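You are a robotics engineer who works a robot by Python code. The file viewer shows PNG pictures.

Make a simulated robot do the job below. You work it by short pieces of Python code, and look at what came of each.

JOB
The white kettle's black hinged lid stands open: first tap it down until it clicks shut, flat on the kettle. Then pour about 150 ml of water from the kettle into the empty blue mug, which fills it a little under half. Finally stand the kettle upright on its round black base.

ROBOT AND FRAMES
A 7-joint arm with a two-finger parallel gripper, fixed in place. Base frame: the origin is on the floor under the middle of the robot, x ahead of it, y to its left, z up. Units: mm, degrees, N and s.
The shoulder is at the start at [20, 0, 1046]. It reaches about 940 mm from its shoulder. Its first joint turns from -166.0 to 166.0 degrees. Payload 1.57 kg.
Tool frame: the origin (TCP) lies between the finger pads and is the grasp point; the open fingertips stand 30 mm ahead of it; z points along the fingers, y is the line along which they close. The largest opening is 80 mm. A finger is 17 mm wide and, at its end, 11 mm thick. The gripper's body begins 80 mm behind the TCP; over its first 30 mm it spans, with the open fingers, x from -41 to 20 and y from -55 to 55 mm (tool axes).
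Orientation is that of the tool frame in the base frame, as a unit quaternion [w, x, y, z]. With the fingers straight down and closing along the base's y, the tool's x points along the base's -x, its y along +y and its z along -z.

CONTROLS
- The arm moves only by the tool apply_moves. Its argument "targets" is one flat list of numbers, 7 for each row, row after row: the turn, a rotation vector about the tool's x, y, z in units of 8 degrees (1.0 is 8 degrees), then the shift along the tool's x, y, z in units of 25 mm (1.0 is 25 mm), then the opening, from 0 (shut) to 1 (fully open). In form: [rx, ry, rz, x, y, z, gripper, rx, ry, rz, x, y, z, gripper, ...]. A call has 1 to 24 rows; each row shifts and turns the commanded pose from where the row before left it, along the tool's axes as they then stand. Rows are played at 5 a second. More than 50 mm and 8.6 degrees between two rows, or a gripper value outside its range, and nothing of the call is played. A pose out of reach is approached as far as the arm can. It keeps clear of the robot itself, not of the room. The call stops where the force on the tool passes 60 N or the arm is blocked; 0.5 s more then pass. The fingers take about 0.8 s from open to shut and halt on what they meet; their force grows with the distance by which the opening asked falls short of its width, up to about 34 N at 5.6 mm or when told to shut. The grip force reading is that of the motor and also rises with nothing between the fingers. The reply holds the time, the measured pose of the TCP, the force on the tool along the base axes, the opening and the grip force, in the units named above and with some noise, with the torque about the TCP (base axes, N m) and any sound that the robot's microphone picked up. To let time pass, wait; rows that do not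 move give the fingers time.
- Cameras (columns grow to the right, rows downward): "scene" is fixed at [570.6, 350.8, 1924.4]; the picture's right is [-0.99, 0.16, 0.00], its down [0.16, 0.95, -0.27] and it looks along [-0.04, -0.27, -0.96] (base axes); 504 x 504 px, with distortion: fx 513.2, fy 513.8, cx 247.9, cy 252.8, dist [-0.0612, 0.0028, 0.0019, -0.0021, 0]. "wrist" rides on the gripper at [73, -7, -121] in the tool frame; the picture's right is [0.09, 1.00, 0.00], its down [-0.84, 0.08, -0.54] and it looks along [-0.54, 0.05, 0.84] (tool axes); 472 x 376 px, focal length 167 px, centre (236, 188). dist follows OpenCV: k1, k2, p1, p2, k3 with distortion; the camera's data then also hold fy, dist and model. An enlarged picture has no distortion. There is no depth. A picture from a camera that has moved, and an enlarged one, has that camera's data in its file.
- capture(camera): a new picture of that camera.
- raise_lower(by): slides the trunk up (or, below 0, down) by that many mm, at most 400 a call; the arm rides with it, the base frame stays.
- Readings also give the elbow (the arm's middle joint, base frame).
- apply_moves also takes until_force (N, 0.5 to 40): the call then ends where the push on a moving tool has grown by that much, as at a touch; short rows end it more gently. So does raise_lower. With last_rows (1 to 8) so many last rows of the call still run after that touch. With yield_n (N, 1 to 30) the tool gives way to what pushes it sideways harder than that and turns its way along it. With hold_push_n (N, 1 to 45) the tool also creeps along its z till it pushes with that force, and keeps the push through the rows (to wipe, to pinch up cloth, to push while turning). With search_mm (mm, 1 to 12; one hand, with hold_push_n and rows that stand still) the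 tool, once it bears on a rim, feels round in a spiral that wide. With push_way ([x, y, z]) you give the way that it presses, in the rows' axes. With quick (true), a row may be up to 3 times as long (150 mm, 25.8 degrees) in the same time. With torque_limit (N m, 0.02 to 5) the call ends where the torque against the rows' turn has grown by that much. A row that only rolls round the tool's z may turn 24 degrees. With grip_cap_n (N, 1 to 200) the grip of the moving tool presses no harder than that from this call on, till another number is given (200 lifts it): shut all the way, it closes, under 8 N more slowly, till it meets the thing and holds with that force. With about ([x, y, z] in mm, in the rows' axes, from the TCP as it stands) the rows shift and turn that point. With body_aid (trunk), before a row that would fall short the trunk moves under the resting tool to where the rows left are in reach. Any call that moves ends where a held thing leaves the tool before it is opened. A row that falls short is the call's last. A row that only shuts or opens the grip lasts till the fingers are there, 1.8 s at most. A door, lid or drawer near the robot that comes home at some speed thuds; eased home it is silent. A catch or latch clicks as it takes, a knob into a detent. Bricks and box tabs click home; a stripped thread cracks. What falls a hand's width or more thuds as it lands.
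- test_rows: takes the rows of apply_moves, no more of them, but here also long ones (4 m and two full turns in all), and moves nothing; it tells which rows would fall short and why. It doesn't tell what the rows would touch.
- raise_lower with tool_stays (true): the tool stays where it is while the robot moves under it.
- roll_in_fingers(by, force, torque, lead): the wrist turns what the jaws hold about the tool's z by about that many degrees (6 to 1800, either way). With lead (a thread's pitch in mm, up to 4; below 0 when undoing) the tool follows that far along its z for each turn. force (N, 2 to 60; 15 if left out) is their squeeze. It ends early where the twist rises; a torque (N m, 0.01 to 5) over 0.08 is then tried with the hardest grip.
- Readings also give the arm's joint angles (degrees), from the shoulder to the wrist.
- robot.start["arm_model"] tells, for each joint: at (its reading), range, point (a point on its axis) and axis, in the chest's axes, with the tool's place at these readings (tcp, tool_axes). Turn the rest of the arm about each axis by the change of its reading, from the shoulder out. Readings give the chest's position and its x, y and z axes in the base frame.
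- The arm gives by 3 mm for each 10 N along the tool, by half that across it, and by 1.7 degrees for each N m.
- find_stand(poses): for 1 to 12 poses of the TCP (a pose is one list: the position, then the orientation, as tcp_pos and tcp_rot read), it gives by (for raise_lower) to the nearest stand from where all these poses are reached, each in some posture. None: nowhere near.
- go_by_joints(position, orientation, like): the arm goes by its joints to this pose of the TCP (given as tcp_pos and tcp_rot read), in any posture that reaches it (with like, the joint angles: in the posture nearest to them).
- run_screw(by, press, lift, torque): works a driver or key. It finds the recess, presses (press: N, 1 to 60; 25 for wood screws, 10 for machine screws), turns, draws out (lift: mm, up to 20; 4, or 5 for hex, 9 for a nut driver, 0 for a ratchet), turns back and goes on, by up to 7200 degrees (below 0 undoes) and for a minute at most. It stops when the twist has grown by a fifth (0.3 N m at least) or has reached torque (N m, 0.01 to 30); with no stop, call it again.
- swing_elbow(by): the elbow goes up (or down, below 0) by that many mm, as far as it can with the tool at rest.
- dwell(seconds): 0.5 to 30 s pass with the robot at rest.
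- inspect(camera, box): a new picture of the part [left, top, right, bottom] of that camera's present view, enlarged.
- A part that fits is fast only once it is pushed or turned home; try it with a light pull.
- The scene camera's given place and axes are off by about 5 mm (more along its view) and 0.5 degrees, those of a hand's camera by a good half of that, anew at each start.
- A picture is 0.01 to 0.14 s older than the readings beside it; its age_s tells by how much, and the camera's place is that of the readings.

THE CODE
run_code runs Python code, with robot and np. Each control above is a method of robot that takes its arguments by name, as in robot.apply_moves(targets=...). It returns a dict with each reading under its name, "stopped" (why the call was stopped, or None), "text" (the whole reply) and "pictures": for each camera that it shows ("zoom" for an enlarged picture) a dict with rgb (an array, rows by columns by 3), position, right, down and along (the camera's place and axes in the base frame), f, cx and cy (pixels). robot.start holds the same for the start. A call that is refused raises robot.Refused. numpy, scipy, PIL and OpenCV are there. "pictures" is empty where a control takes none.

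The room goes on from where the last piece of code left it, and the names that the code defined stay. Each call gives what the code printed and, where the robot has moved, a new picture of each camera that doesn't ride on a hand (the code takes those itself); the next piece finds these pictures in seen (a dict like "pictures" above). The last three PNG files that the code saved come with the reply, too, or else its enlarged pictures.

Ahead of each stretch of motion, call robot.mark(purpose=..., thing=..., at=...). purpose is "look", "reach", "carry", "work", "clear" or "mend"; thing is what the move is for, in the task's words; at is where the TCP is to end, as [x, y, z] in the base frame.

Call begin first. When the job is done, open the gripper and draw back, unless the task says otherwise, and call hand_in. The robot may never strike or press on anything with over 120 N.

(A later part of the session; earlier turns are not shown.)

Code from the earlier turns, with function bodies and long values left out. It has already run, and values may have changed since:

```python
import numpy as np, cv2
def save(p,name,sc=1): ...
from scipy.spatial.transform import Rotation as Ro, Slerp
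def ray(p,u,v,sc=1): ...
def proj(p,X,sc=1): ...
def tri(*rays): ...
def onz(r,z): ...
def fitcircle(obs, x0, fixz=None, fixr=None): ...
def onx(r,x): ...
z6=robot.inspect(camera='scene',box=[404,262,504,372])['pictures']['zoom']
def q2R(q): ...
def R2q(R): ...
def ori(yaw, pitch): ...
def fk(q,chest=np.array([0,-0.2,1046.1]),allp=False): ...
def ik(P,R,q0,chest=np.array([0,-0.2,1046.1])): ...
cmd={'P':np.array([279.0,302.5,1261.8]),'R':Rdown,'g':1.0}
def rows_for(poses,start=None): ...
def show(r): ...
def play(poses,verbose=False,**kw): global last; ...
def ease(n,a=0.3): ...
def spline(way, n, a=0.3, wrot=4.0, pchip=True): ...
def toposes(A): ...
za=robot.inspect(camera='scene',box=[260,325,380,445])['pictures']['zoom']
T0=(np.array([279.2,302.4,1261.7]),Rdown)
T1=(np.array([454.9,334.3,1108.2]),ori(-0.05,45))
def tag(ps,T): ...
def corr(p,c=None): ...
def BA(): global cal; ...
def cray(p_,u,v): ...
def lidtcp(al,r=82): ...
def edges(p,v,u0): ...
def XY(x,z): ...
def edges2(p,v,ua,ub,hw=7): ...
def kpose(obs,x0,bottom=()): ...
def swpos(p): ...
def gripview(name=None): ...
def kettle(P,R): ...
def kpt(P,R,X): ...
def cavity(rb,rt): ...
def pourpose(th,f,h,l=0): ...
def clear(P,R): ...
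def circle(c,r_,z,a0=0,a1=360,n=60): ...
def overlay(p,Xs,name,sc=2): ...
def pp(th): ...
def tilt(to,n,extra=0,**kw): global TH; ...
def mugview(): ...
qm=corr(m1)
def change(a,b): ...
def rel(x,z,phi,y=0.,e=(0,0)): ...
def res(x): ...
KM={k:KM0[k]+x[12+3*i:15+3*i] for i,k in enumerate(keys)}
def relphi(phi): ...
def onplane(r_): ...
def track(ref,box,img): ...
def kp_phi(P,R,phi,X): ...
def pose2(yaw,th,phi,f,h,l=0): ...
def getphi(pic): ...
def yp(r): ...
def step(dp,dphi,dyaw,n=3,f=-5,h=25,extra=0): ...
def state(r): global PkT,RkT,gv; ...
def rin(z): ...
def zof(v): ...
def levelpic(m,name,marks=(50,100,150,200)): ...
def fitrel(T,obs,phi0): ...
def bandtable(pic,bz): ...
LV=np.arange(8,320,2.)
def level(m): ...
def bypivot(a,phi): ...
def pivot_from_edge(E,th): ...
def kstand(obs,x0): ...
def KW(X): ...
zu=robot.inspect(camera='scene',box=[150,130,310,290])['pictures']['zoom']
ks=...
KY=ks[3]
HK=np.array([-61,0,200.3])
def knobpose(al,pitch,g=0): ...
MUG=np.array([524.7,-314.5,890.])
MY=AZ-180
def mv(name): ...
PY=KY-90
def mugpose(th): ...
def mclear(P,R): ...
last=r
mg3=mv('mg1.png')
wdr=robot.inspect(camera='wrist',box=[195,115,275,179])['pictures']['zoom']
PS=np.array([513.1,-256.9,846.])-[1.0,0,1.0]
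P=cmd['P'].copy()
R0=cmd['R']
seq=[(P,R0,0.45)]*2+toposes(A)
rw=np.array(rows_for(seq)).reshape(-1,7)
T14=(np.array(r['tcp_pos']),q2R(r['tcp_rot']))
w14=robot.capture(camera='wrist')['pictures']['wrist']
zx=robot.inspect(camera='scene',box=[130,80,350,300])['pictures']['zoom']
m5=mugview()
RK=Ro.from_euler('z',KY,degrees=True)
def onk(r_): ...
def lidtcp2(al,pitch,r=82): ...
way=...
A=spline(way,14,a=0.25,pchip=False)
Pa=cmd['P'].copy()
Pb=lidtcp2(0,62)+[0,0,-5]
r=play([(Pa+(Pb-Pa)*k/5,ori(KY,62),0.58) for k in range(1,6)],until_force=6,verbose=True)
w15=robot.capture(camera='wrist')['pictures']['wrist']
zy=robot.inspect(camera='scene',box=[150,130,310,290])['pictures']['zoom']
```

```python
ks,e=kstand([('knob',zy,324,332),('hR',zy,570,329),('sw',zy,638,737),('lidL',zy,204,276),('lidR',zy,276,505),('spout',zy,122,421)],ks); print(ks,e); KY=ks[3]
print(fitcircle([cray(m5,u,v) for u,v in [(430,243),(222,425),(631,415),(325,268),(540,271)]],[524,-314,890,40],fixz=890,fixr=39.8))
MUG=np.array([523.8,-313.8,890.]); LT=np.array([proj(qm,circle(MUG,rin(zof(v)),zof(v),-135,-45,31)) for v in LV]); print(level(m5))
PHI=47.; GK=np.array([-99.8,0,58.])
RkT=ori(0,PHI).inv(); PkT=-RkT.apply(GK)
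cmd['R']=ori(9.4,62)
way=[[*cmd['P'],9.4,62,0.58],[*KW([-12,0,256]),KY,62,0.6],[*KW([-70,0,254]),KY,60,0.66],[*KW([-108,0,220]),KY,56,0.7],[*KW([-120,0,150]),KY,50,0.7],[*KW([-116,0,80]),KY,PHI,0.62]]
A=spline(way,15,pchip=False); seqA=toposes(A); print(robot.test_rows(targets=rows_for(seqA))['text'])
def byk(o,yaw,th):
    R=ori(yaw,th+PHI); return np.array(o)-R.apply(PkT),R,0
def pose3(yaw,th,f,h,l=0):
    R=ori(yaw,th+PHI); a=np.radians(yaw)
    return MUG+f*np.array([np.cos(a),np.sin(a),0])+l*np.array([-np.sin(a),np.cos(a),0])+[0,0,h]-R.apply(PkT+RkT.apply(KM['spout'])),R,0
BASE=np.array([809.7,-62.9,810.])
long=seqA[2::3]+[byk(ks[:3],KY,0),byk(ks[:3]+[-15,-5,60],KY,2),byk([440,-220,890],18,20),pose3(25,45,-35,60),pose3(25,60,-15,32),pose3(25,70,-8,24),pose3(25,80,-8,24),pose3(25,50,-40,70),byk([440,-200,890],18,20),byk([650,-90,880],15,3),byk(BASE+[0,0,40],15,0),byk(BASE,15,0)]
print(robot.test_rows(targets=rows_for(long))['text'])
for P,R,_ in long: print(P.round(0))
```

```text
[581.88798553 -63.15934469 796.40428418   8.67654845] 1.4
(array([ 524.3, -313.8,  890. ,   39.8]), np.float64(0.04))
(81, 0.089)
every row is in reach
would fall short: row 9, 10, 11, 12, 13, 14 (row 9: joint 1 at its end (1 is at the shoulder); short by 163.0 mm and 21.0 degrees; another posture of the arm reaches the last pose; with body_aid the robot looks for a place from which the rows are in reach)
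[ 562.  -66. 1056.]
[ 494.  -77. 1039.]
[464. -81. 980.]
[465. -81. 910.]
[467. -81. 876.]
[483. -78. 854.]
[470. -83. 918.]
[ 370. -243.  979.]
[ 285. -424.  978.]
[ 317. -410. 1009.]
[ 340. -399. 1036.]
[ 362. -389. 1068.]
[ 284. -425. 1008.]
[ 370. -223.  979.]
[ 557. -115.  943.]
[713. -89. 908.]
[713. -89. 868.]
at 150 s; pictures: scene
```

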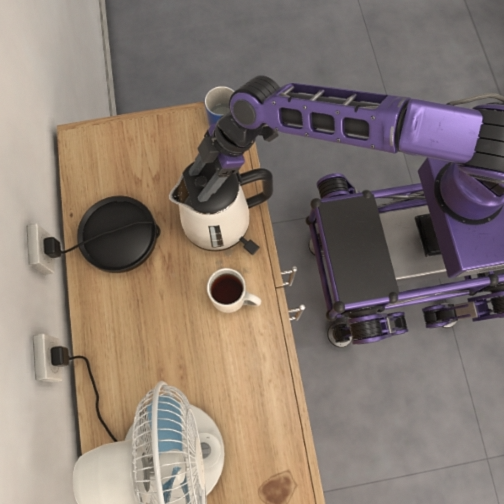

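```python
rest=long[5:]
def kp_(x,y,z,p): return (KW([x,y,z]),ori(KY,p),0.6)
for name,pre in {
 'p45':[kp_(-70,0,256,50),kp_(-125,0,250,45),kp_(-120,0,150,47)],
 'p75':[kp_(-70,0,256,70),kp_(-125,0,250,75),kp_(-120,0,150,55)],
 'p40hi':[kp_(-70,0,275,50),kp_(-135,0,280,40),kp_(-120,0,150,47)],
 'back':[kp_(-70,0,256,58),kp_(-165,0,240,52),kp_(-150,0,130,47)],
 'p35':[kp_(-70,0,256,45),kp_(-125,0,240,35),kp_(-130,0,150,40)],
 }.items():
    print(name,robot.test_rows(targets=rows_for(pre+rest))['text'][:140])
qc=np.array(last['joint angles'])
for tgt in [kp_(-70,0,290,62),kp_(-130,0,280,58),kp_(-140,0,230,55)]:
    for like in ([20,10,10,120,20,30,-30],[40,10,30,120,10,30,-30],[60,10,50,120,0,30,-30]):
        qe,e=ik(tgt[0],tgt[1],like); path=np.array([RK.inv().apply(fk(qc+(qe-qc)*t)[0]+fk(qc+(qe-qc)*t)[1].apply([0,0,30])-ks[:3]) for t in np.linspace(0,1,9)])
        print(qe,e,path.round(0).astype(int).tolist())
```

```text
p45 every row is in reach
p75 would fall short: row 7, 8, 9, 10, 11, 12 (row 7: joint 1 at its end (1 is at the shoulder); short by 164.0 mm and 21.0 degrees; another pos
p40hi would fall short: row 7, 8, 9, 10, 11, 12 (row 7: joint 1 at its end (1 is at the shoulder); short by 161.0 mm and 21.0 degrees; another pos
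back every row is in reach
p35 would fall short: row 7, 8, 9, 10, 11, 12 (row 7: joint 1 at its end (1 is at the shoulder); short by 164.0 mm and 21.0 degrees; another pos
[ 21.    4.9   8.5 110.4  14.5  39.4 -30.5] 0.0 [[22, 0, 213], [13, 18, 280], [-2, 29, 337], [-21, 32, 376], [-38, 26, 392], [-48, 15, 386], [-53, 6, 358], [-54, 1, 315], [-56, 1, 263]]
[ 40.7   5.5  29.5 110.4  10.9  38.9 -27.5] 0.0 [[22, 0, 213], [13, 15, 270], [-2, 24, 319], [-19, 27, 352], [-34, 23, 369], [-45, 15, 366], [-51, 7, 346], [-54, 1, 310], [-56, 1, 264]]
[ 59.8   7.4  50.5 110.4   5.4  38.5 -23. ] 0.0 [[22, 0, 213], [11, 12, 262], [-3, 20, 302], [-18, 22, 330], [-33, 19, 345], [-44, 13, 346], [-51, 6, 331], [-54, 1, 303], [-56, 1, 263]]
[ 22.4  -4.4   4.5 123.8  25.6  34.  -44.5] 0.0 [[22, 0, 213], [7, 11, 267], [-12, 19, 314], [-35, 21, 347], [-57, 17, 362], [-75, 10, 358], [-90, 3, 336], [-102, 0, 300], [-114, 0, 255]]
[ 41.2  -4.7  22.4 123.8  28.4  34.7 -47. ] 0.0 [[22, 0, 213], [7, 8, 258], [-11, 14, 297], [-32, 15, 325], [-52, 13, 339], [-71, 8, 338], [-87, 3, 321], [-100, 0, 293], [-114, 1, 254]]
[ 58.4  -5.7  38.5 123.8  31.6  35.7 -49.7] 0.0 [[22, 0, 213], [7, 6, 250], [-10, 10, 281], [-29, 11, 305], [-49, 9, 317], [-67, 6, 318], [-84, 2, 307], [-99, 0, 285], [-114, 1, 255]]
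[ 22.5  -2.3   3.2 132.1  41.7  24.1 -62.6] 0.0 [[22, 0, 213], [8, 8, 266], [-11, 13, 310], [-33, 12, 339], [-55, 7, 348], [-73, 0, 335], [-88, -5, 304], [-104, -4, 258], [-123, 1, 206]]
[ 41.7  -2.5  22.  132.1  43.4  24.6 -64.1] 0.0 [[22, 0, 213], [8, 5, 257], [-10, 8, 293], [-30, 7, 316], [-51, 3, 324], [-70, -2, 315], [-87, -5, 290], [-103, -4, 252], [-123, 1, 206]]
[ 59.8  -3.   39.5 132.1  45.4  25.3 -65.8] 0.0 [[22, 0, 213], [7, 3, 248], [-10, 4, 277], [-29, 3, 295], [-49, 0, 302], [-67, -4, 295], [-86, -6, 275], [-103, -5, 245], [-123, 0, 206]]
at 150 s; pictures: scene
```

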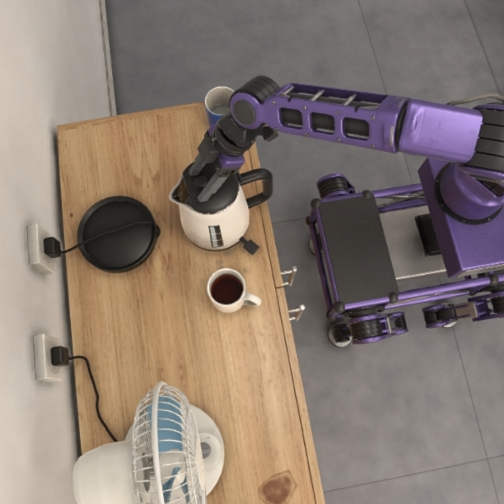

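```python
ok=None
for bx,pb in[(-150,50),(-165,52),(-165,48),(-180,50)]:
    way=[[*cmd['P'],9.4,62,0.58],[*KW([-14,0,256]),KY,61,0.6],[*KW([-80,0,262]),KY,57,0.66],[*KW([bx+6,0,225]),KY,pb,0.7],[*KW([bx+6,0,145]),KY,PHI,0.7],[*KW([-118,0,79]),KY,PHI,0.62]]
    A=spline(way,15,pchip=False); seqA=toposes(A)
    t=robot.test_rows(targets=rows_for(seqA+[rest[i] for i in(0,1,2,3,6,7,8,9,11)]))['text']; print(bx,pb,t[:100])
    if t.startswith('every'): ok=seqA; break
if ok:
    robot.mark(purpose='reach',thing="the white kettle's handle",at=[float(v) for v in KW(GK).round(0)])
    r=play(ok,verbose=True)
    T16=(np.array(r['tcp_pos']),q2R(r['tcp_rot'])); print(cmd['P'])
    print(robot.test_rows(targets=rows_for(rest))['text'])
    w16=robot.capture(camera='wrist')['pictures']['wrist']; save(w16,'w10.png',2); tag([w16],T16)
    zy=robot.inspect(camera='scene',box=[160,130,320,290])['pictures']['zoom']; save(zy,'zt9.png',2); gv=gripview('gv.png')
```

```text
-150 50 every row is in reach
clock: 152.1
tcp_pos: [477.7, -79.9, 1052.2]
tcp_rot: [0.3, -0.069, 0.951, 0.025]
contact_force: [0.6, 0.0, -0.3]
moment: [0.0, -0.02, 0.01]
grip_width: 55.2
gripper_force: 0.1
joint angles: [111.8, -1.0, 94.6, 124.9, 35.8, 27.2, -53.4]
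elbow: [56.7, -6.3, 1409.0]
joints allow a turn about the tool's z of: [250.0, -210.0]
trunk travel left (down, up): [-62.0, 53.0]
chest position: [0.3, 0.1, 1047.8]
chest axes: [[1.0, 0.0, 0.0002], [0.0, 1.0, 0.0004], [-0.0002, -0.0004, 1.0]]
stops so far: 1
stopped in row 8: the arm was blocked (arm near the robot's body); the commanded pose is now the measured one
t 152.1 P [477.7, -79.9, 1052.2] yaw 8.4 pitch 55.0 roll 0.4 F [0.6, 0.0, -0.3] M [0.0, -0.02, 0.01] w 55.2 0.1 q [111.8, -1.0, 94.6, 124.9, 35.8, 27.2, -53.4] stop stopped in row 8: the arm was blocked (arm near the robot's body); the commanded pose is now the measured one
[ 477.7  -79.9 1052.2]
would fall short: row 4, 5, 6, 7, 8, 9 (row 4: joint 1 at its end (1 is at the shoulder); short by 161.0 mm and 21.0 degrees; another posture of the arm reaches the last pose; with body_aid the robot looks for a place from which the rows are in reach)
at 152 s; pictures: scene, w10.png, zt9.png, gv.png
```

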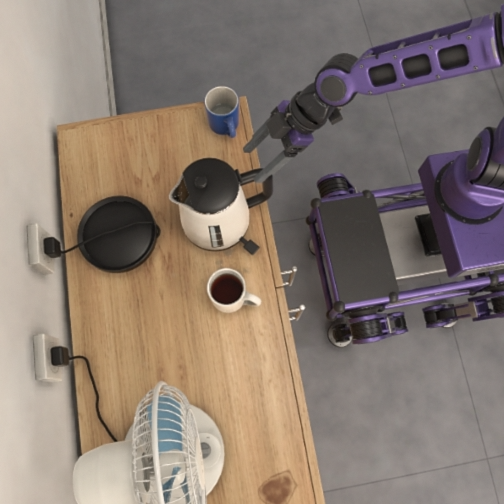

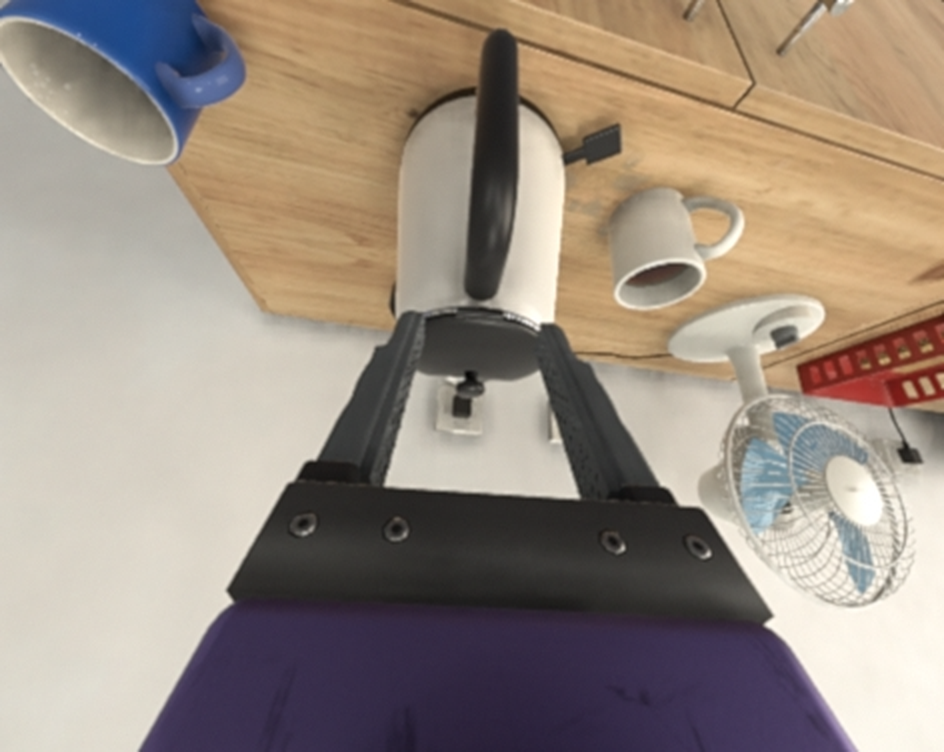

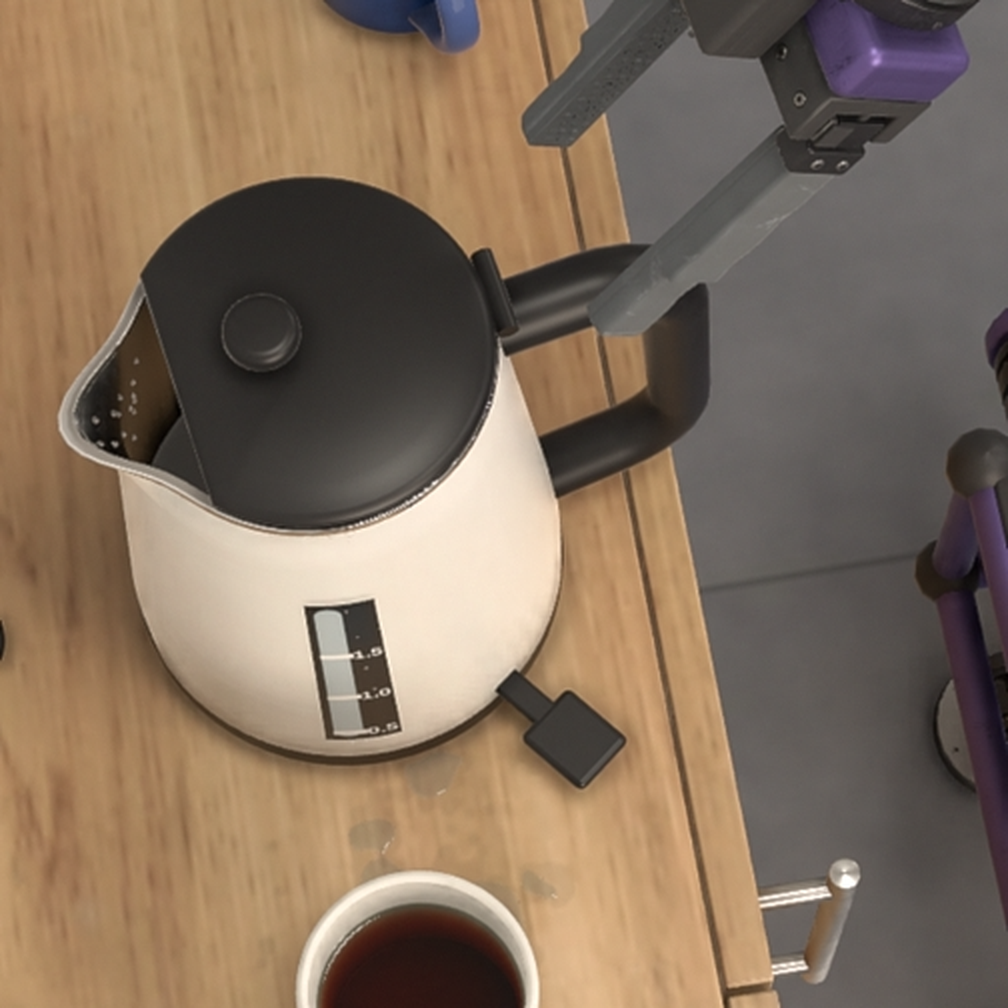

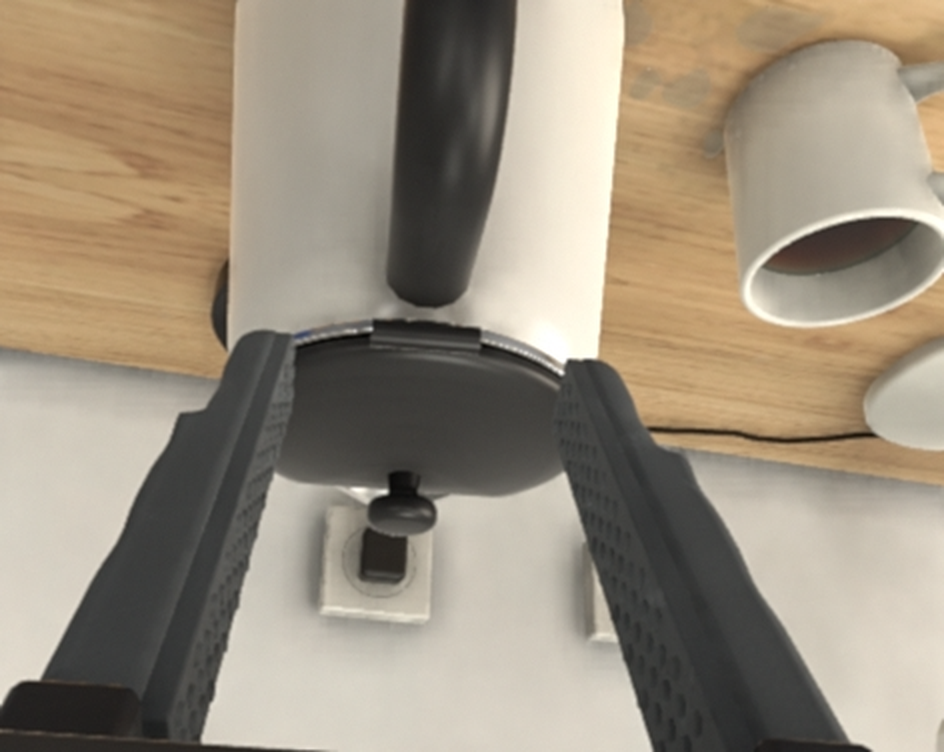

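```python
qc=np.array(last['joint angles'])
tgt=kp_(-126,0,230,52)
for like in ([20,0,0,130,36,22,-55],[35,0,15,130,36,22,-55],[0,0,-20,130,36,22,-55]):
    qe,e=ik(tgt[0],tgt[1],like); path=np.array([RK.inv().apply(fk(qc+(qe-qc)*t)[0]+fk(qc+(qe-qc)*t)[1].apply([0,0,30])-ks[:3]) for t in np.linspace(0,1,9)])
    print(qe,e,path.round(0).astype(int).tolist())
    q=qe
    for P,R,_ in [kp_(-122,0,z,49) for z in(200,170,140,110,80)]+rest[:1]:
        q,e=ik(P,R,q)
    print('  at grasp',q,e)
```

```text
[ 1.90e+01 -9.00e-01  1.00e-01  1.32e+02  5.05e+01  2.17e+01 -7.07e+01] 0.0 [[-88, 1, 230], [-90, 1, 227], [-92, 2, 225], [-94, 2, 223], [-97, 2, 220], [-99, 2, 217], [-102, 1, 214], [-104, 1, 210], [-107, 1, 206]]
  at grasp [   8.9   28.3   -9.8  136.7  138.3   32.8 -159.8] 0.0
[ 34.   -1.   15.  132.   51.   21.9 -71.2] 0.0 [[-88, 1, 230], [-90, 1, 227], [-92, 2, 225], [-95, 2, 222], [-97, 2, 219], [-99, 2, 217], [-102, 2, 213], [-104, 1, 210], [-107, 1, 207]]
  at grasp [  17.6   28.    -0.5  136.7  142.    30.1 -166. ] 0.0
[ -1.2  -1.  -19.9 132.   49.7  21.4 -70.1] 0.0 [[-88, 1, 230], [-90, 1, 228], [-92, 2, 226], [-94, 2, 224], [-97, 2, 221], [-99, 1, 218], [-102, 1, 215], [-104, 1, 211], [-107, 1, 207]]
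  at grasp [  -4.3   30.3  -24.3  136.7  133.8   37.6 -151.2] 0.0
at 152 s; pictures: none, as the robot has not moved
```

```python
robot.mark(purpose='reach',thing="the white kettle's handle",at=[float(v) for v in KW(GK).round(0)])
r=robot.go_by_joints(position=[float(v) for v in tgt[0]],orientation=R2q(tgt[1]),like=[25,-1,6,132,50,22,-70]); last=r; print(r['text']); show(r)
cmd.update(P=np.array(tgt[0]),R=tgt[1])
way=[[*cmd['P'],KY,52,0.68],[*KW([-125,0,140]),KY,48,0.68],[*KW([-117,0,78]),KY,PHI,0.62]]
A=spline(way,11,pchip=False); seqA=toposes(A)
print(robot.test_rows(targets=rows_for(seqA+rest))['text'])
```

```text
clock: 155.7
tcp_pos: [456.5, -83.6, 1027.0]
tcp_rot: [0.324, -0.073, 0.943, 0.023]
contact_force: [0.2, 0.7, -0.7]
moment: [0.02, 0.01, -0.01]
grip_width: 55.2
gripper_force: 0.0
joint angles: [45.9, -0.9, 26.7, 132.1, 51.7, 22.0, -72.2]
elbow: [52.0, -9.2, 1407.7]
trunk travel left (down, up): [-62.0, 53.0]
chest position: [-0.1, 0.4, 1047.4]
chest axes: [[1.0, 0.0, -0.0001], [0.0, 1.0, 0.0], [0.0001, 0.0, 1.0]]
stops so far: 1
t 155.7 P [456.5, -83.6, 1027.0] yaw 8.8 pitch 52.1 roll -0.2 F [0.2, 0.7, -0.7] M [0.02, 0.01, -0.01] w 55.2 0.0 q [45.9, -0.9, 26.7, 132.1, 51.7, 22.0, -72.2] stop None
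every row is in reach
at 156 s; pictures: scene
```

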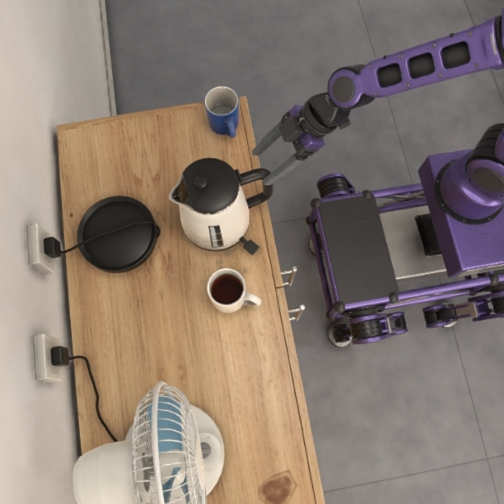

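```python
A=spline(way,13,pchip=False); seqA=toposes(A)
r=play(seqA,verbose=True); print(cmd['P'])
T16=(np.array(r['tcp_pos']),q2R(r['tcp_rot']))
print(robot.test_rows(targets=rows_for(rest))['text'])
w16=robot.capture(camera='wrist')['pictures']['wrist']; save(w16,'w10.png',2); tag([w16],T16)
zy=robot.inspect(camera='scene',box=[200,135,320,255])['pictures']['zoom']; save(zy,'zt9.png',2); gv=gripview('gv.png')
```

```text
clock: 158.7
tcp_pos: [467.7, -81.0, 874.2]
tcp_rot: [0.365, -0.069, 0.928, 0.028]
contact_force: [0.5, -0.8, -0.9]
moment: [-0.02, -0.01, -0.03]
grip_width: 49.0
gripper_force: 0.0
joint angles: [20.9, 23.5, 1.6, 139.4, 139.0, 28.4, -164.1]
elbow: [184.0, -61.2, 1361.5]
joints allow a turn about the tool's z of: [360.0, -90.0]
trunk travel left (down, up): [-62.0, 53.0]
chest position: [-0.1, 0.4, 1047.1]
chest axes: [[1.0, 0.0, 0.0], [0.0, 1.0, 0.0], [0.0, 0.0, 1.0]]
stops so far: 1
t 158.7 P [467.7, -81.0, 874.2] yaw 8.5 pitch 47.1 roll 0.1 F [0.5, -0.8, -0.9] M [-0.02, -0.01, -0.03] w 49.0 0.0 q [20.9, 23.5, 1.6, 139.4, 139.0, 28.4, -164.1] stop None
[466.22696675 -80.80952129 874.40428418]
every row is in reach
at 159 s; pictures: scene, w10.png, zt9.png, gv.png
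```

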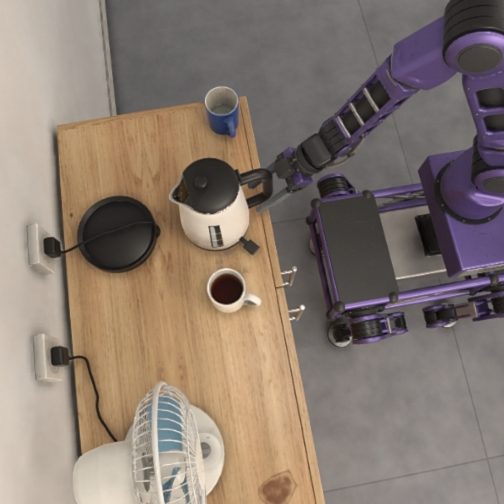

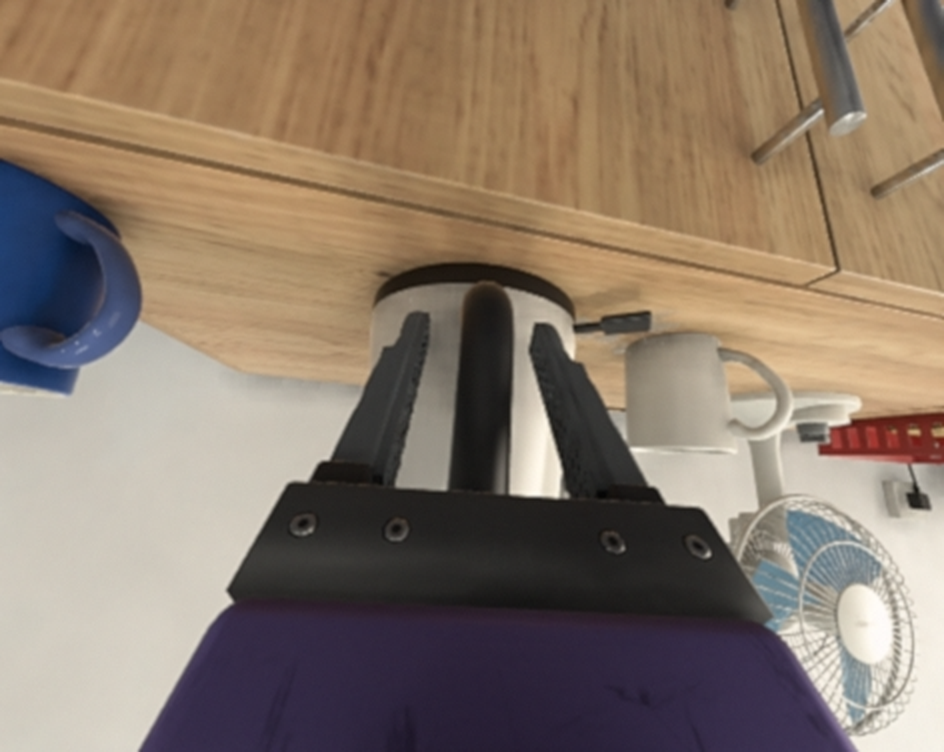

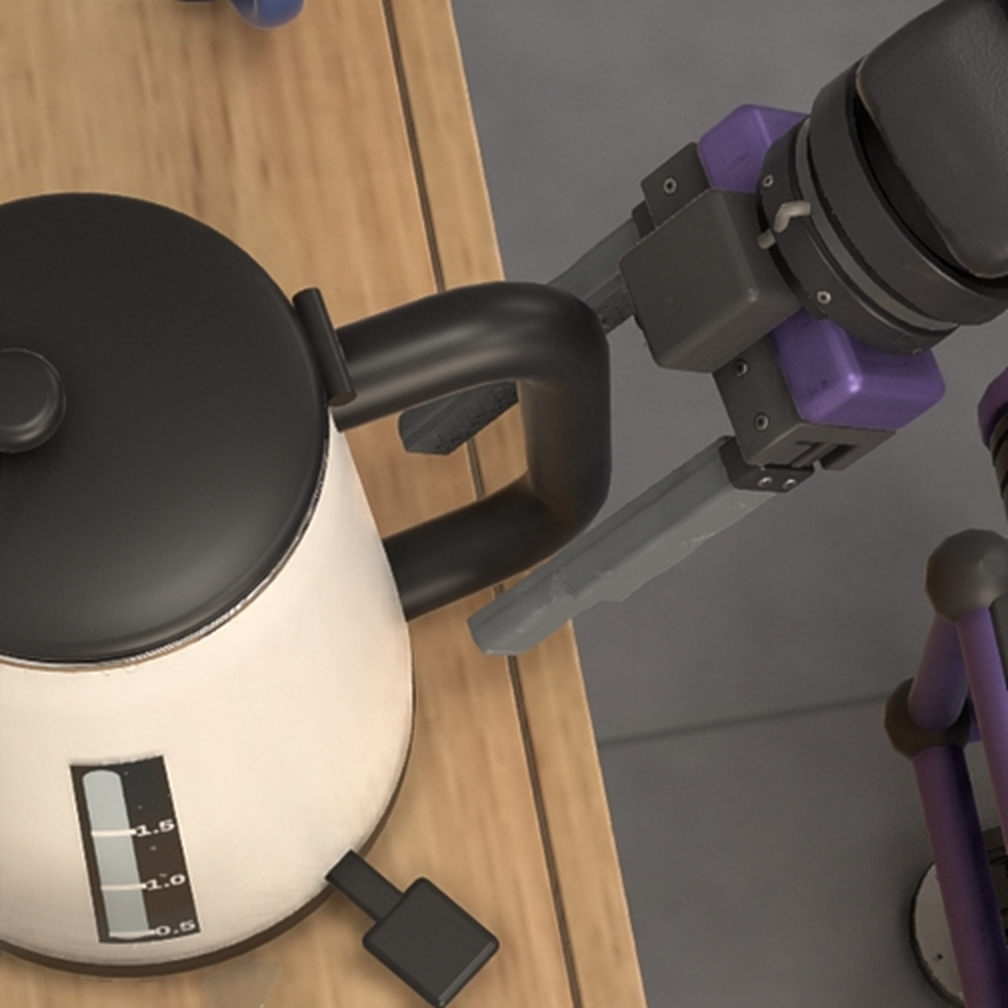

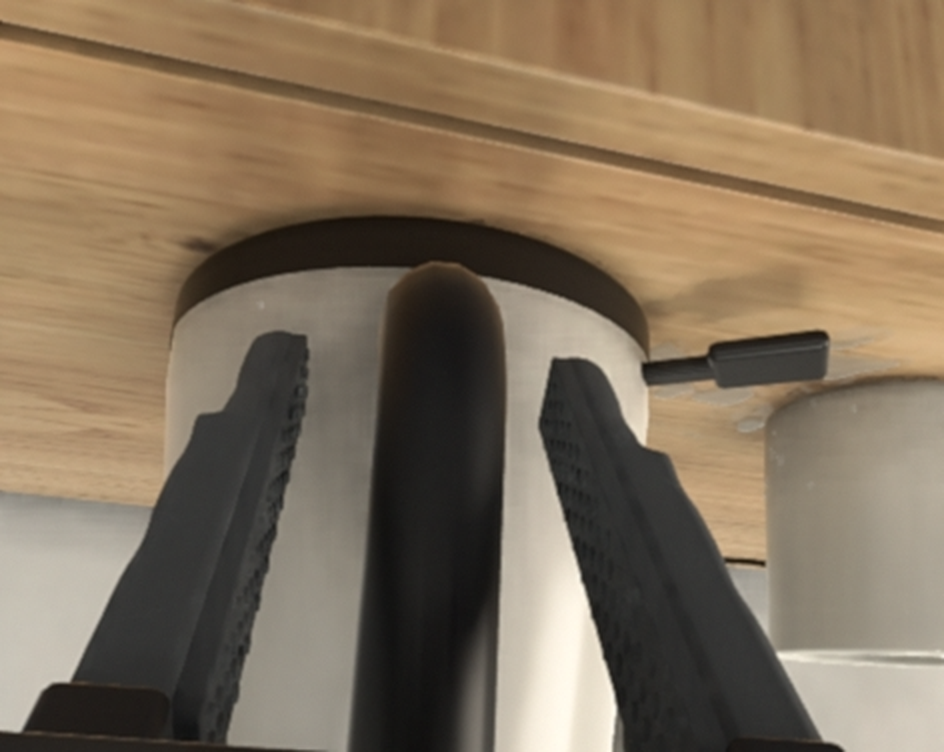

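```python
def tray(T,p_,u,v):
    o,d=cray(p_,u,v); return T[1].inv().apply(o-T[0]),T[1].inv().apply(d)
b1=tri(tray(T1,za,735,288),tray(T0,z6,502,388),tray(T16,zy,620,263)); b2=tri(tray(T1,za,772,472),tray(T0,z6,570,633),tray(T16,zy,666,371)); print(b1,b2)
RK=Ro.from_euler('z',KY,degrees=True)
print('outer',[onk(cray(zy,u,v)) for u,v in [(570,295),(600,325),(610,360),(610,420),(610,490),(590,530)]])
print('inner',[onk(cray(zy,u,v)) for u,v in [(519,385),(524,430),(527,473)]])
ks2,e=kstand([('hL',zy,305,292),('hR',zy,343,398),('sw',zy,430,940),('sw',gv,771,362)],ks); print(ks2,e)
print('bottom',fitcircle([cray(gv,u,v) for u,v in [(190,270),(240,238),(300,221),(380,214),(470,223),(550,247),(620,290)]],[582,-63,797,77],fixz=797))
print('bar lateral',[round(float(RK.inv().apply((lambda o,d:o+d*((KW([-123,0,0])-o)@RK.apply([1,0,0]))/(d@RK.apply([1,0,0])))(*cray(gv,u,v))-ks[:3])[1]),1) for u,v in [(444,340),(436,500),(425,700)]])
for ph in(47,44,41,38):
    R_=ori(0,ph); tip=np.array([-73.3-8.6*np.sin(np.radians(ph)),0,36]); g=tip-R_.apply([0,0,30])
    print(ph,g.round(1),'bump',(g+R_.apply((b1[0]+b2[0])/2)).round(1),'body',(g+R_.apply([-20,0,-80])).round(1),robot.test_rows(targets=rows_for([(KW(g),ori(KY,ph),0)]))['text'][:90])
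```

```text
(array([-39. , -15.5, -79.4]), [0.6, 1.5, 1.4]) (array([-39.3,  15.6, -79.9]), [0.5, 1.3, 1.7])
outer [[-122.0, 186.0], [-131.0, 163.0], [-134.0, 140.0], [-136.0, 102.0], [-138.0, 53.0], [-133.0, 28.0]]
inner [[-110.0, 142.0], [-112.0, 113.0], [-114.0, 83.0]]
[582.09130403 -63.66505587 797.09837956   8.23561127] 0.6
bottom (array([591.4, -63.9, 797. ,  78.9]), np.float64(0.24))
bar lateral [-0.3, -0.1, -0.1]
47 [-100.     0.    57.9] bump [-125.7    0.   142.9] body [-140.     0.   130.1] every row is in reach
44 [-100.9    0.    56.8] bump [-131.     0.   140.3] body [-144.5    0.   126.8] every row is in reach
41 [-101.6    0.    55.7] bump [-136.     0.   137.5] body [-148.8    0.   123.3] every row is in reach
38 [-102.2    0.    54.5] bump [-140.9    0.   134.4] body [-153.     0.   119.5] every row is in reach
at 159 s; pictures: scene
```

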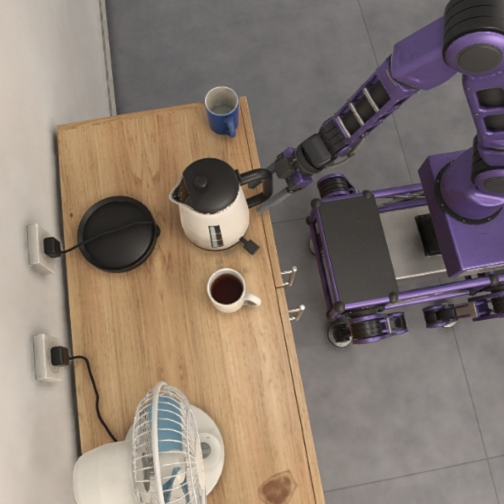

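```python
PHI=41.; GK=np.array([-101.8,-0.2,55.7]); Pg=KW(GK)-[1.0,0,0]; KYg=8.5
A=spline([[*cmd['P'],KY,47,0.62],[*Pg,KYg,PHI,0.42]],6)
robot.mark(purpose='reach',thing="the white kettle's handle",at=[float(v) for v in Pg.round(0)])
r=play(toposes(A)+[(Pg,ori(KYg,PHI),0)]*2,verbose=True)
TG2=(np.array(r['tcp_pos']),q2R(r['tcp_rot']))
gv0=gripview('gv0.png'); zy0=robot.inspect(camera='scene',box=[160,115,335,290])['pictures']['zoom']
if 19<r['grip_width']<27 and not r['stopped'] and np.linalg.norm(r['contact_force'])<9:
    Pl=Pg+[-4,-2,38]
    robot.mark(purpose='carry',thing="the white kettle, to the blue mug",at=[float(v) for v in Pl.round(0)])
    A=spline([[*Pg,KYg,PHI,0],[*Pl,KYg,PHI-0.5,0]],6); r=play(toposes(A)+[toposes(A)[-1]]*3,verbose=True)
    gv1=gripview('gv.png'); zy1=robot.inspect(camera='scene',box=[160,115,335,290])['pictures']['zoom']; save(zy1,'zt9.png',2)
```

```text
clock: 161.0
tcp_pos: [479.8, -78.5, 851.8]
tcp_rot: [0.414, -0.068, 0.907, 0.031]
contact_force: [1.7, -2.0, 0.4]
mean force: [1.49, -0.26, 0.49]
moment: [0.22, -0.27, 0.15]
grip_width: 23.1
gripper_force: 34.3
joint angles: [8.4, 31.2, -11.8, 139.4, 143.6, 43.7, -165.7]
elbow: [232.9, -41.0, 1337.0]
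joints allow a turn about the tool's z of: [360.0, -90.0]
trunk travel left (down, up): [-62.0, 53.0]
chest position: [-0.1, 0.4, 1047.2]
chest axes: [[1.0, 0.0, 0.0], [0.0, 1.0, 0.0], [0.0, 0.0, 1.0]]
stops so far: 1
t 161.0 P [479.8, -78.5, 851.8] yaw 8.6 pitch 40.9 roll -0.0 F [1.7, -2.0, 0.4] M [0.22, -0.27, 0.15] w 23.1 34.3 q [8.4, 31.2, -11.8, 139.4, 143.6, 43.7, -165.7] stop None
clock: 163.0
tcp_pos: [476.3, -83.1, 890.6]
tcp_rot: [0.418, -0.065, 0.906, 0.028]
contact_force: [0.6, -0.5, -9.1]
mean force: [-0.29, -0.78, -9.6]
moment: [-0.13, 0.4, -0.16]
grip_width: 23.2
gripper_force: 33.3
joint angles: [2.0, 24.3, -19.7, 140.9, 137.1, 40.8, -157.9]
elbow: [197.8, -18.6, 1362.4]
joints allow a turn about the tool's z of: [360.0, -100.0]
trunk travel left (down, up): [-62.0, 53.0]
chest position: [0.3, 0.2, 1047.1]
chest axes: [[1.0, 0.0, -0.0006], [0.0, 1.0, 0.0002], [0.0006, -0.0002, 1.0]]
stops so far: 1
t 163.0 P [476.3, -83.1, 890.6] yaw 8.1 pitch 40.5 roll -0.2 F [0.6, -0.5, -9.1] M [-0.13, 0.4, -0.16] w 23.2 33.3 q [2.0, 24.3, -19.7, 140.9, 137.1, 40.8, -157.9] stop None
at 163 s; pictures: scene, gv0.png, gv.png, zt9.png
```

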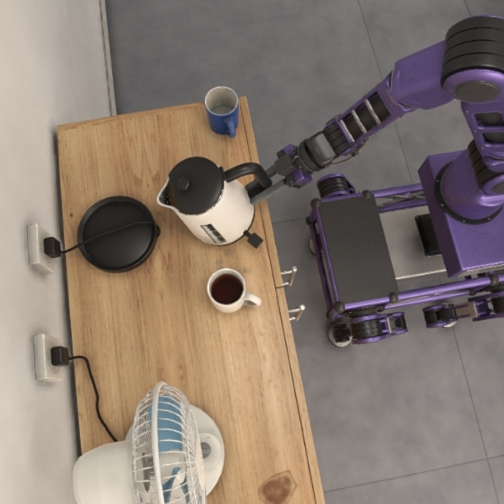

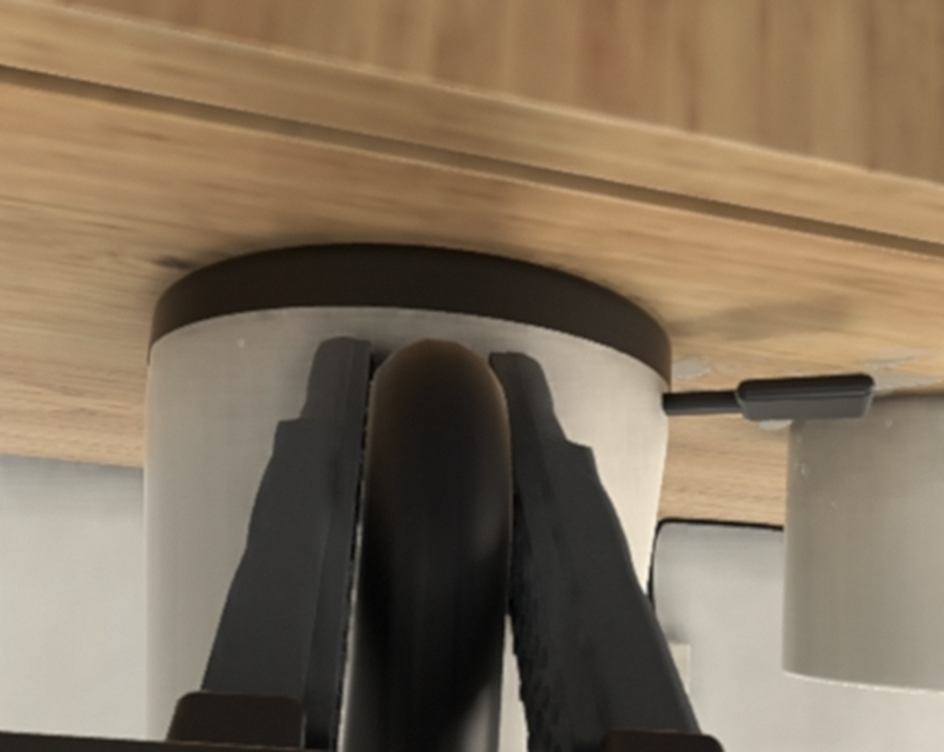

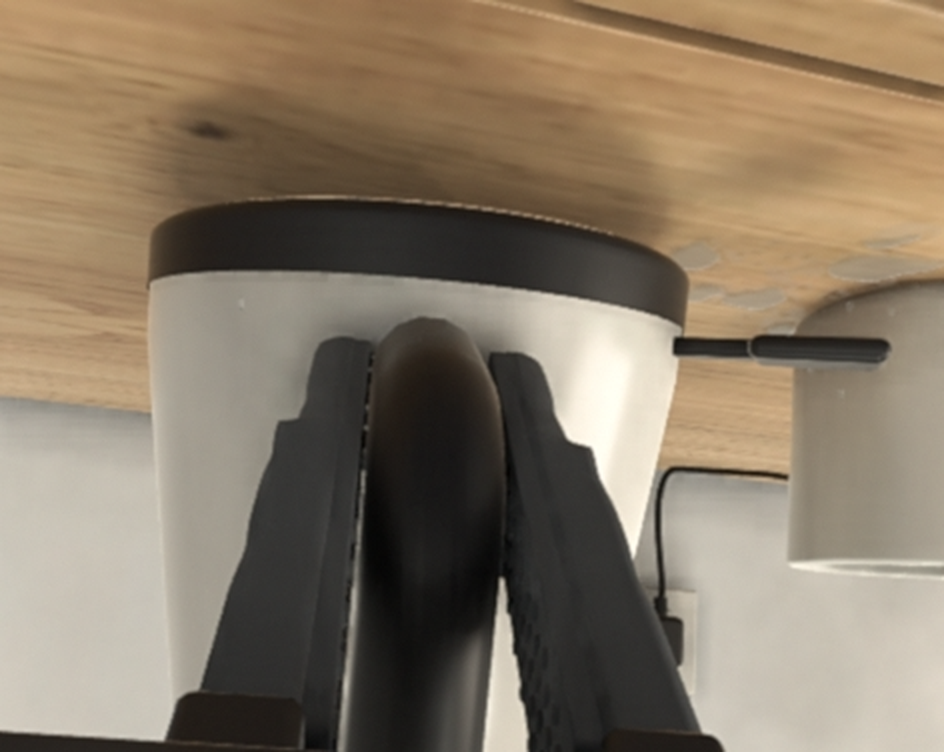

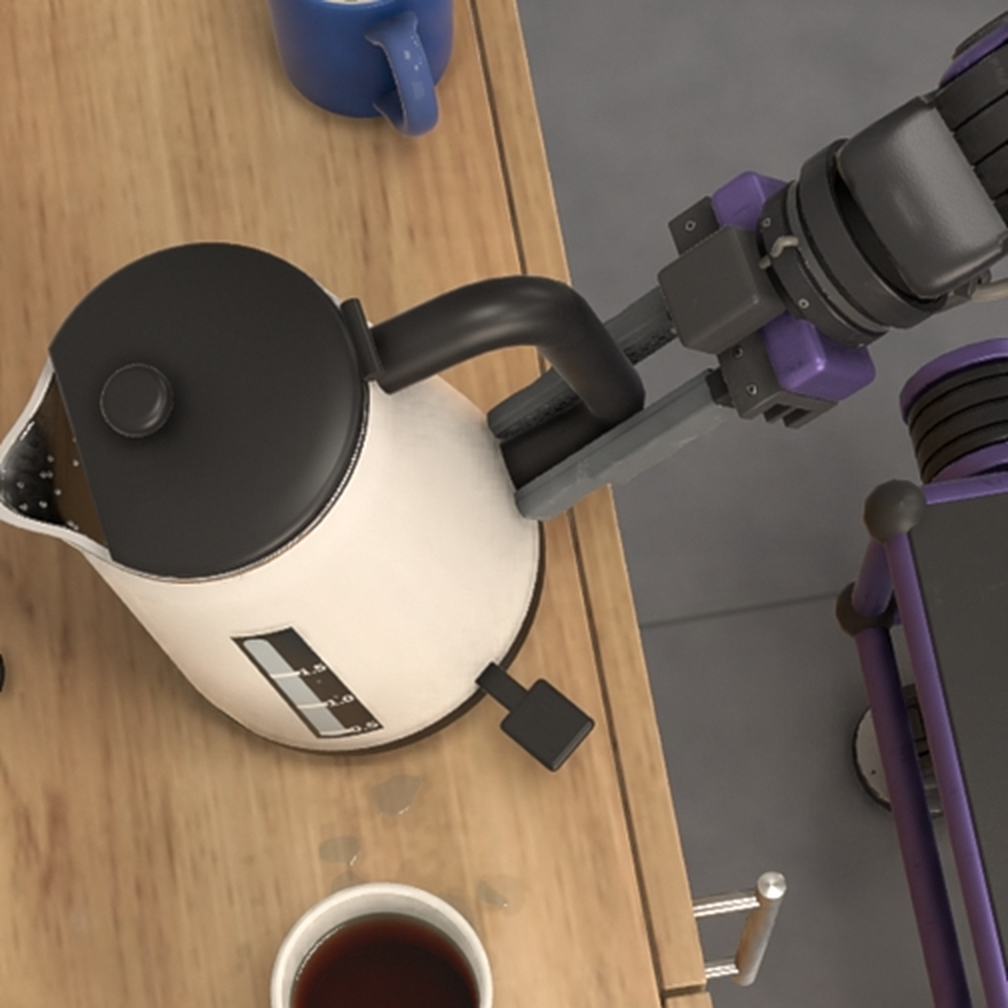

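```python
EE=np.array([0.,0.])
xa,ea=fitrel(gv1['T'],[('knob',zy1,136,400),('hL',zy1,349,300),('hR',zy1,373,376),('sw',zy1,547,723),('sw',gv1,821,352),('lidL',zy1,48,350),('lidR',zy1,113,563)],28)
p_,R_=rel(*xa,-0.58,EE); print(xa,ea)
PkT,RkT=p_,R_; print('edge',kpt(*gv1['T'],[77,0,0]))
def fing_in_k(p_,R_): return R_.inv().apply(np.array([[-8.6,0,30],[8.6,0,30],[0,0,0],[0,0,-32],[-40,0,-80]])-p_)[:,[0,2]].round(1).tolist()
print('now',fing_in_k(p_,R_))
R0_=TG2[1].inv()*RK; p0_=TG2[1].inv().apply(ks[:3]-TG2[0]); print('at grasp',fing_in_k(p0_,R0_))
Mx=(R_.as_matrix()-R0_.as_matrix())[np.ix_([0,2],[0,2])]; print('pivot in kettle',np.linalg.solve(Mx,(p0_-p_)[[0,2]]))
print('first grasp, braced',fing_in_k(*rel(39.37,144.1,35.82)),fing_in_k(*rel(11.03,150.57,45.15)))
zz1=robot.inspect(camera='scene',box=[225,145,309,229])['pictures']['zoom']; save(zz1,'zt9.png',2); save(zy0,'zy0.png',2)
```

```text
[  2.62266777 116.1005213   26.22457164] 2.560906195046641
edge [636.05307113 -61.26595738 794.27540491]
now [[-72.3, 48.1], [-79.9, 32.7], [-103.0, 53.7], [-131.7, 67.8], [-157.1, 124.9]]
at grasp [[-74.9, 42.2], [-86.2, 29.2], [-103.2, 55.4], [-127.4, 76.4], [-137.5, 138.0]]
pivot in kettle [-96.3741141   55.46782509]
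first grasp, braced [[-64.4, 105.7], [-74.5, 91.7], [-93.8, 116.3], [-119.8, 135.0], [-135.3, 195.5]] [[-71.1, 99.3], [-83.3, 87.2], [-98.4, 114.5], [-120.9, 137.2], [-126.4, 199.5]]
at 163 s; pictures: zt9.png, zy0.png
```

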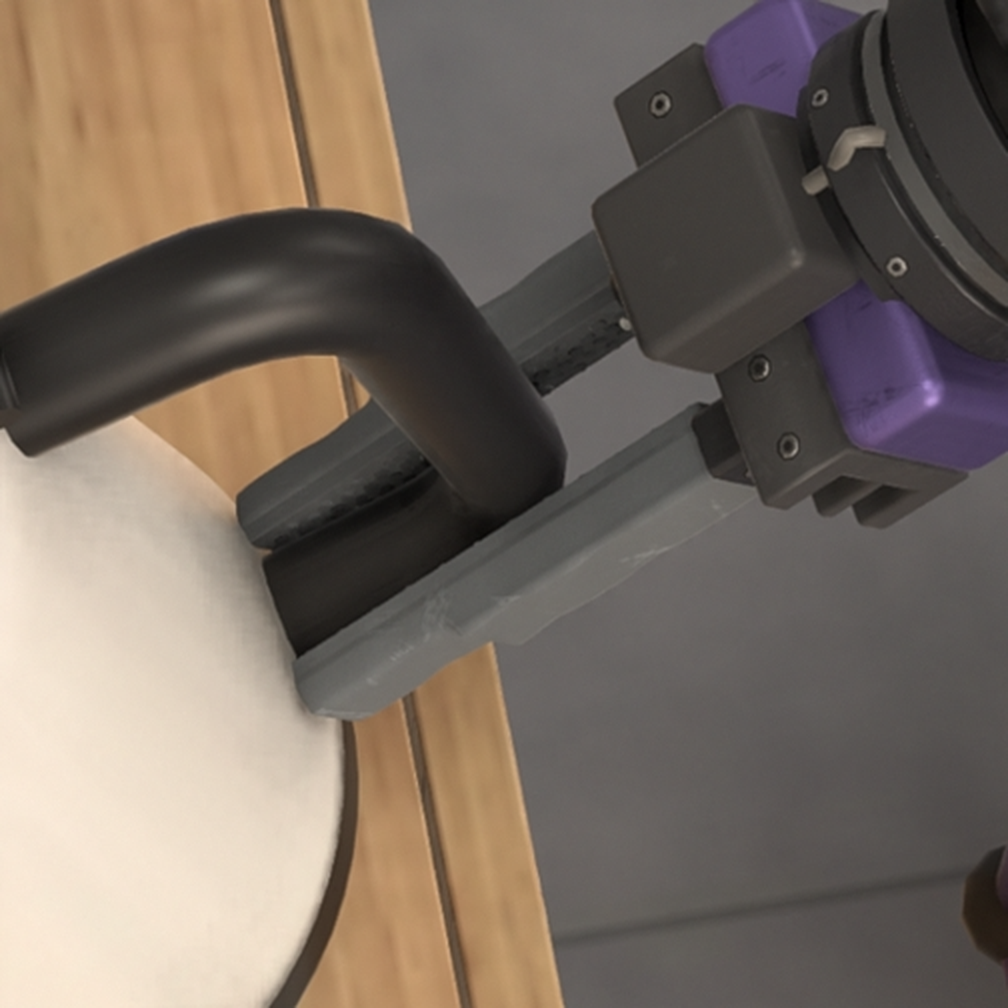

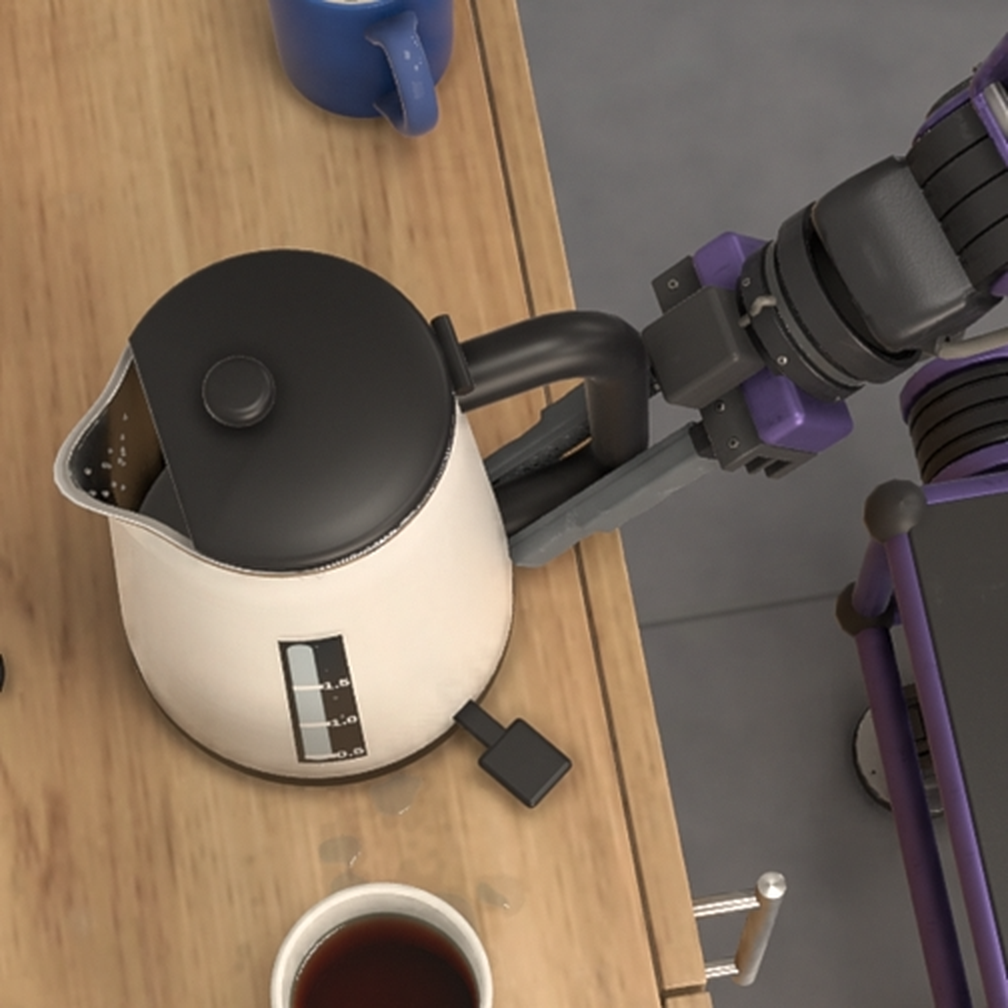

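```python
E=kpt(*gv1['T'],[77,0,0]); KY=8.3; RK=Ro.from_euler('z',KY,degrees=True)
ks=np.r_[E[:2]-RK.apply([77,0,0])[:2],796.5,KY]; print(ks)
off=cmd['P']-np.array(last['tcp_pos']); print(off)
Pd=KW([-103.2,0,55.6])+[off[0],off[1]*0.5,0]
A=spline([[*cmd['P'],KYg,40.5,0],[*((cmd['P']+Pd)/2+[-1.5,0,0.5]),KYg,40.7,0],[*Pd,KYg,41,0]],7,pchip=False)
robot.mark(purpose='mend',thing="stand the white kettle flat and grip its handle higher",at=[float(v) for v in KW([-99,0,87]).round(0)])
r=play(toposes(A)+[(Pd,ori(KYg,41),0.48)]*2,verbose=True)
gv=gripview('gv.png'); zy=robot.inspect(camera='scene',box=[170,125,330,285])['pictures']['zoom']; save(zy,'zt9.png',2); print(cmd['P'])
```

```text
[559.85958538 -72.38138486 796.5          8.3       ]
[-0.01681513  2.38578196 -0.49571582]
clock: 165.1
tcp_pos: [457.5, -86.5, 852.3]
tcp_rot: [0.414, -0.067, 0.907, 0.031]
contact_force: [0.4, -0.4, -1.3]
mean force: [-0.22, 0.13, -0.42]
moment: [-0.01, 0.05, 0.0]
grip_width: 38.8
gripper_force: 0.1
joint angles: [0.1, 32.4, -23.6, 142.6, 139.5, 50.2, -161.1]
elbow: [239.2, -15.5, 1332.5]
joints allow a turn about the tool's z of: [360.0, -90.0]
trunk travel left (down, up): [-62.0, 53.0]
chest position: [-0.1, 0.4, 1047.5]
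chest axes: [[1.0, 0.0, 0.0], [0.0, 1.0, 0.0], [0.0, 0.0, 1.0]]
stops so far: 1
t 165.1 P [457.5, -86.5, 852.3] yaw 8.5 pitch 40.9 roll 0.0 F [0.4, -0.4, -1.3] M [-0.01, 0.05, 0.0] w 38.8 0.1 q [0.1, 32.4, -23.6, 142.6, 139.5, 50.2, -161.1] stop None
[457.72370882 -86.08605383 852.1       ]
at 165 s; pictures: scene, gv.png, zt9.png
```

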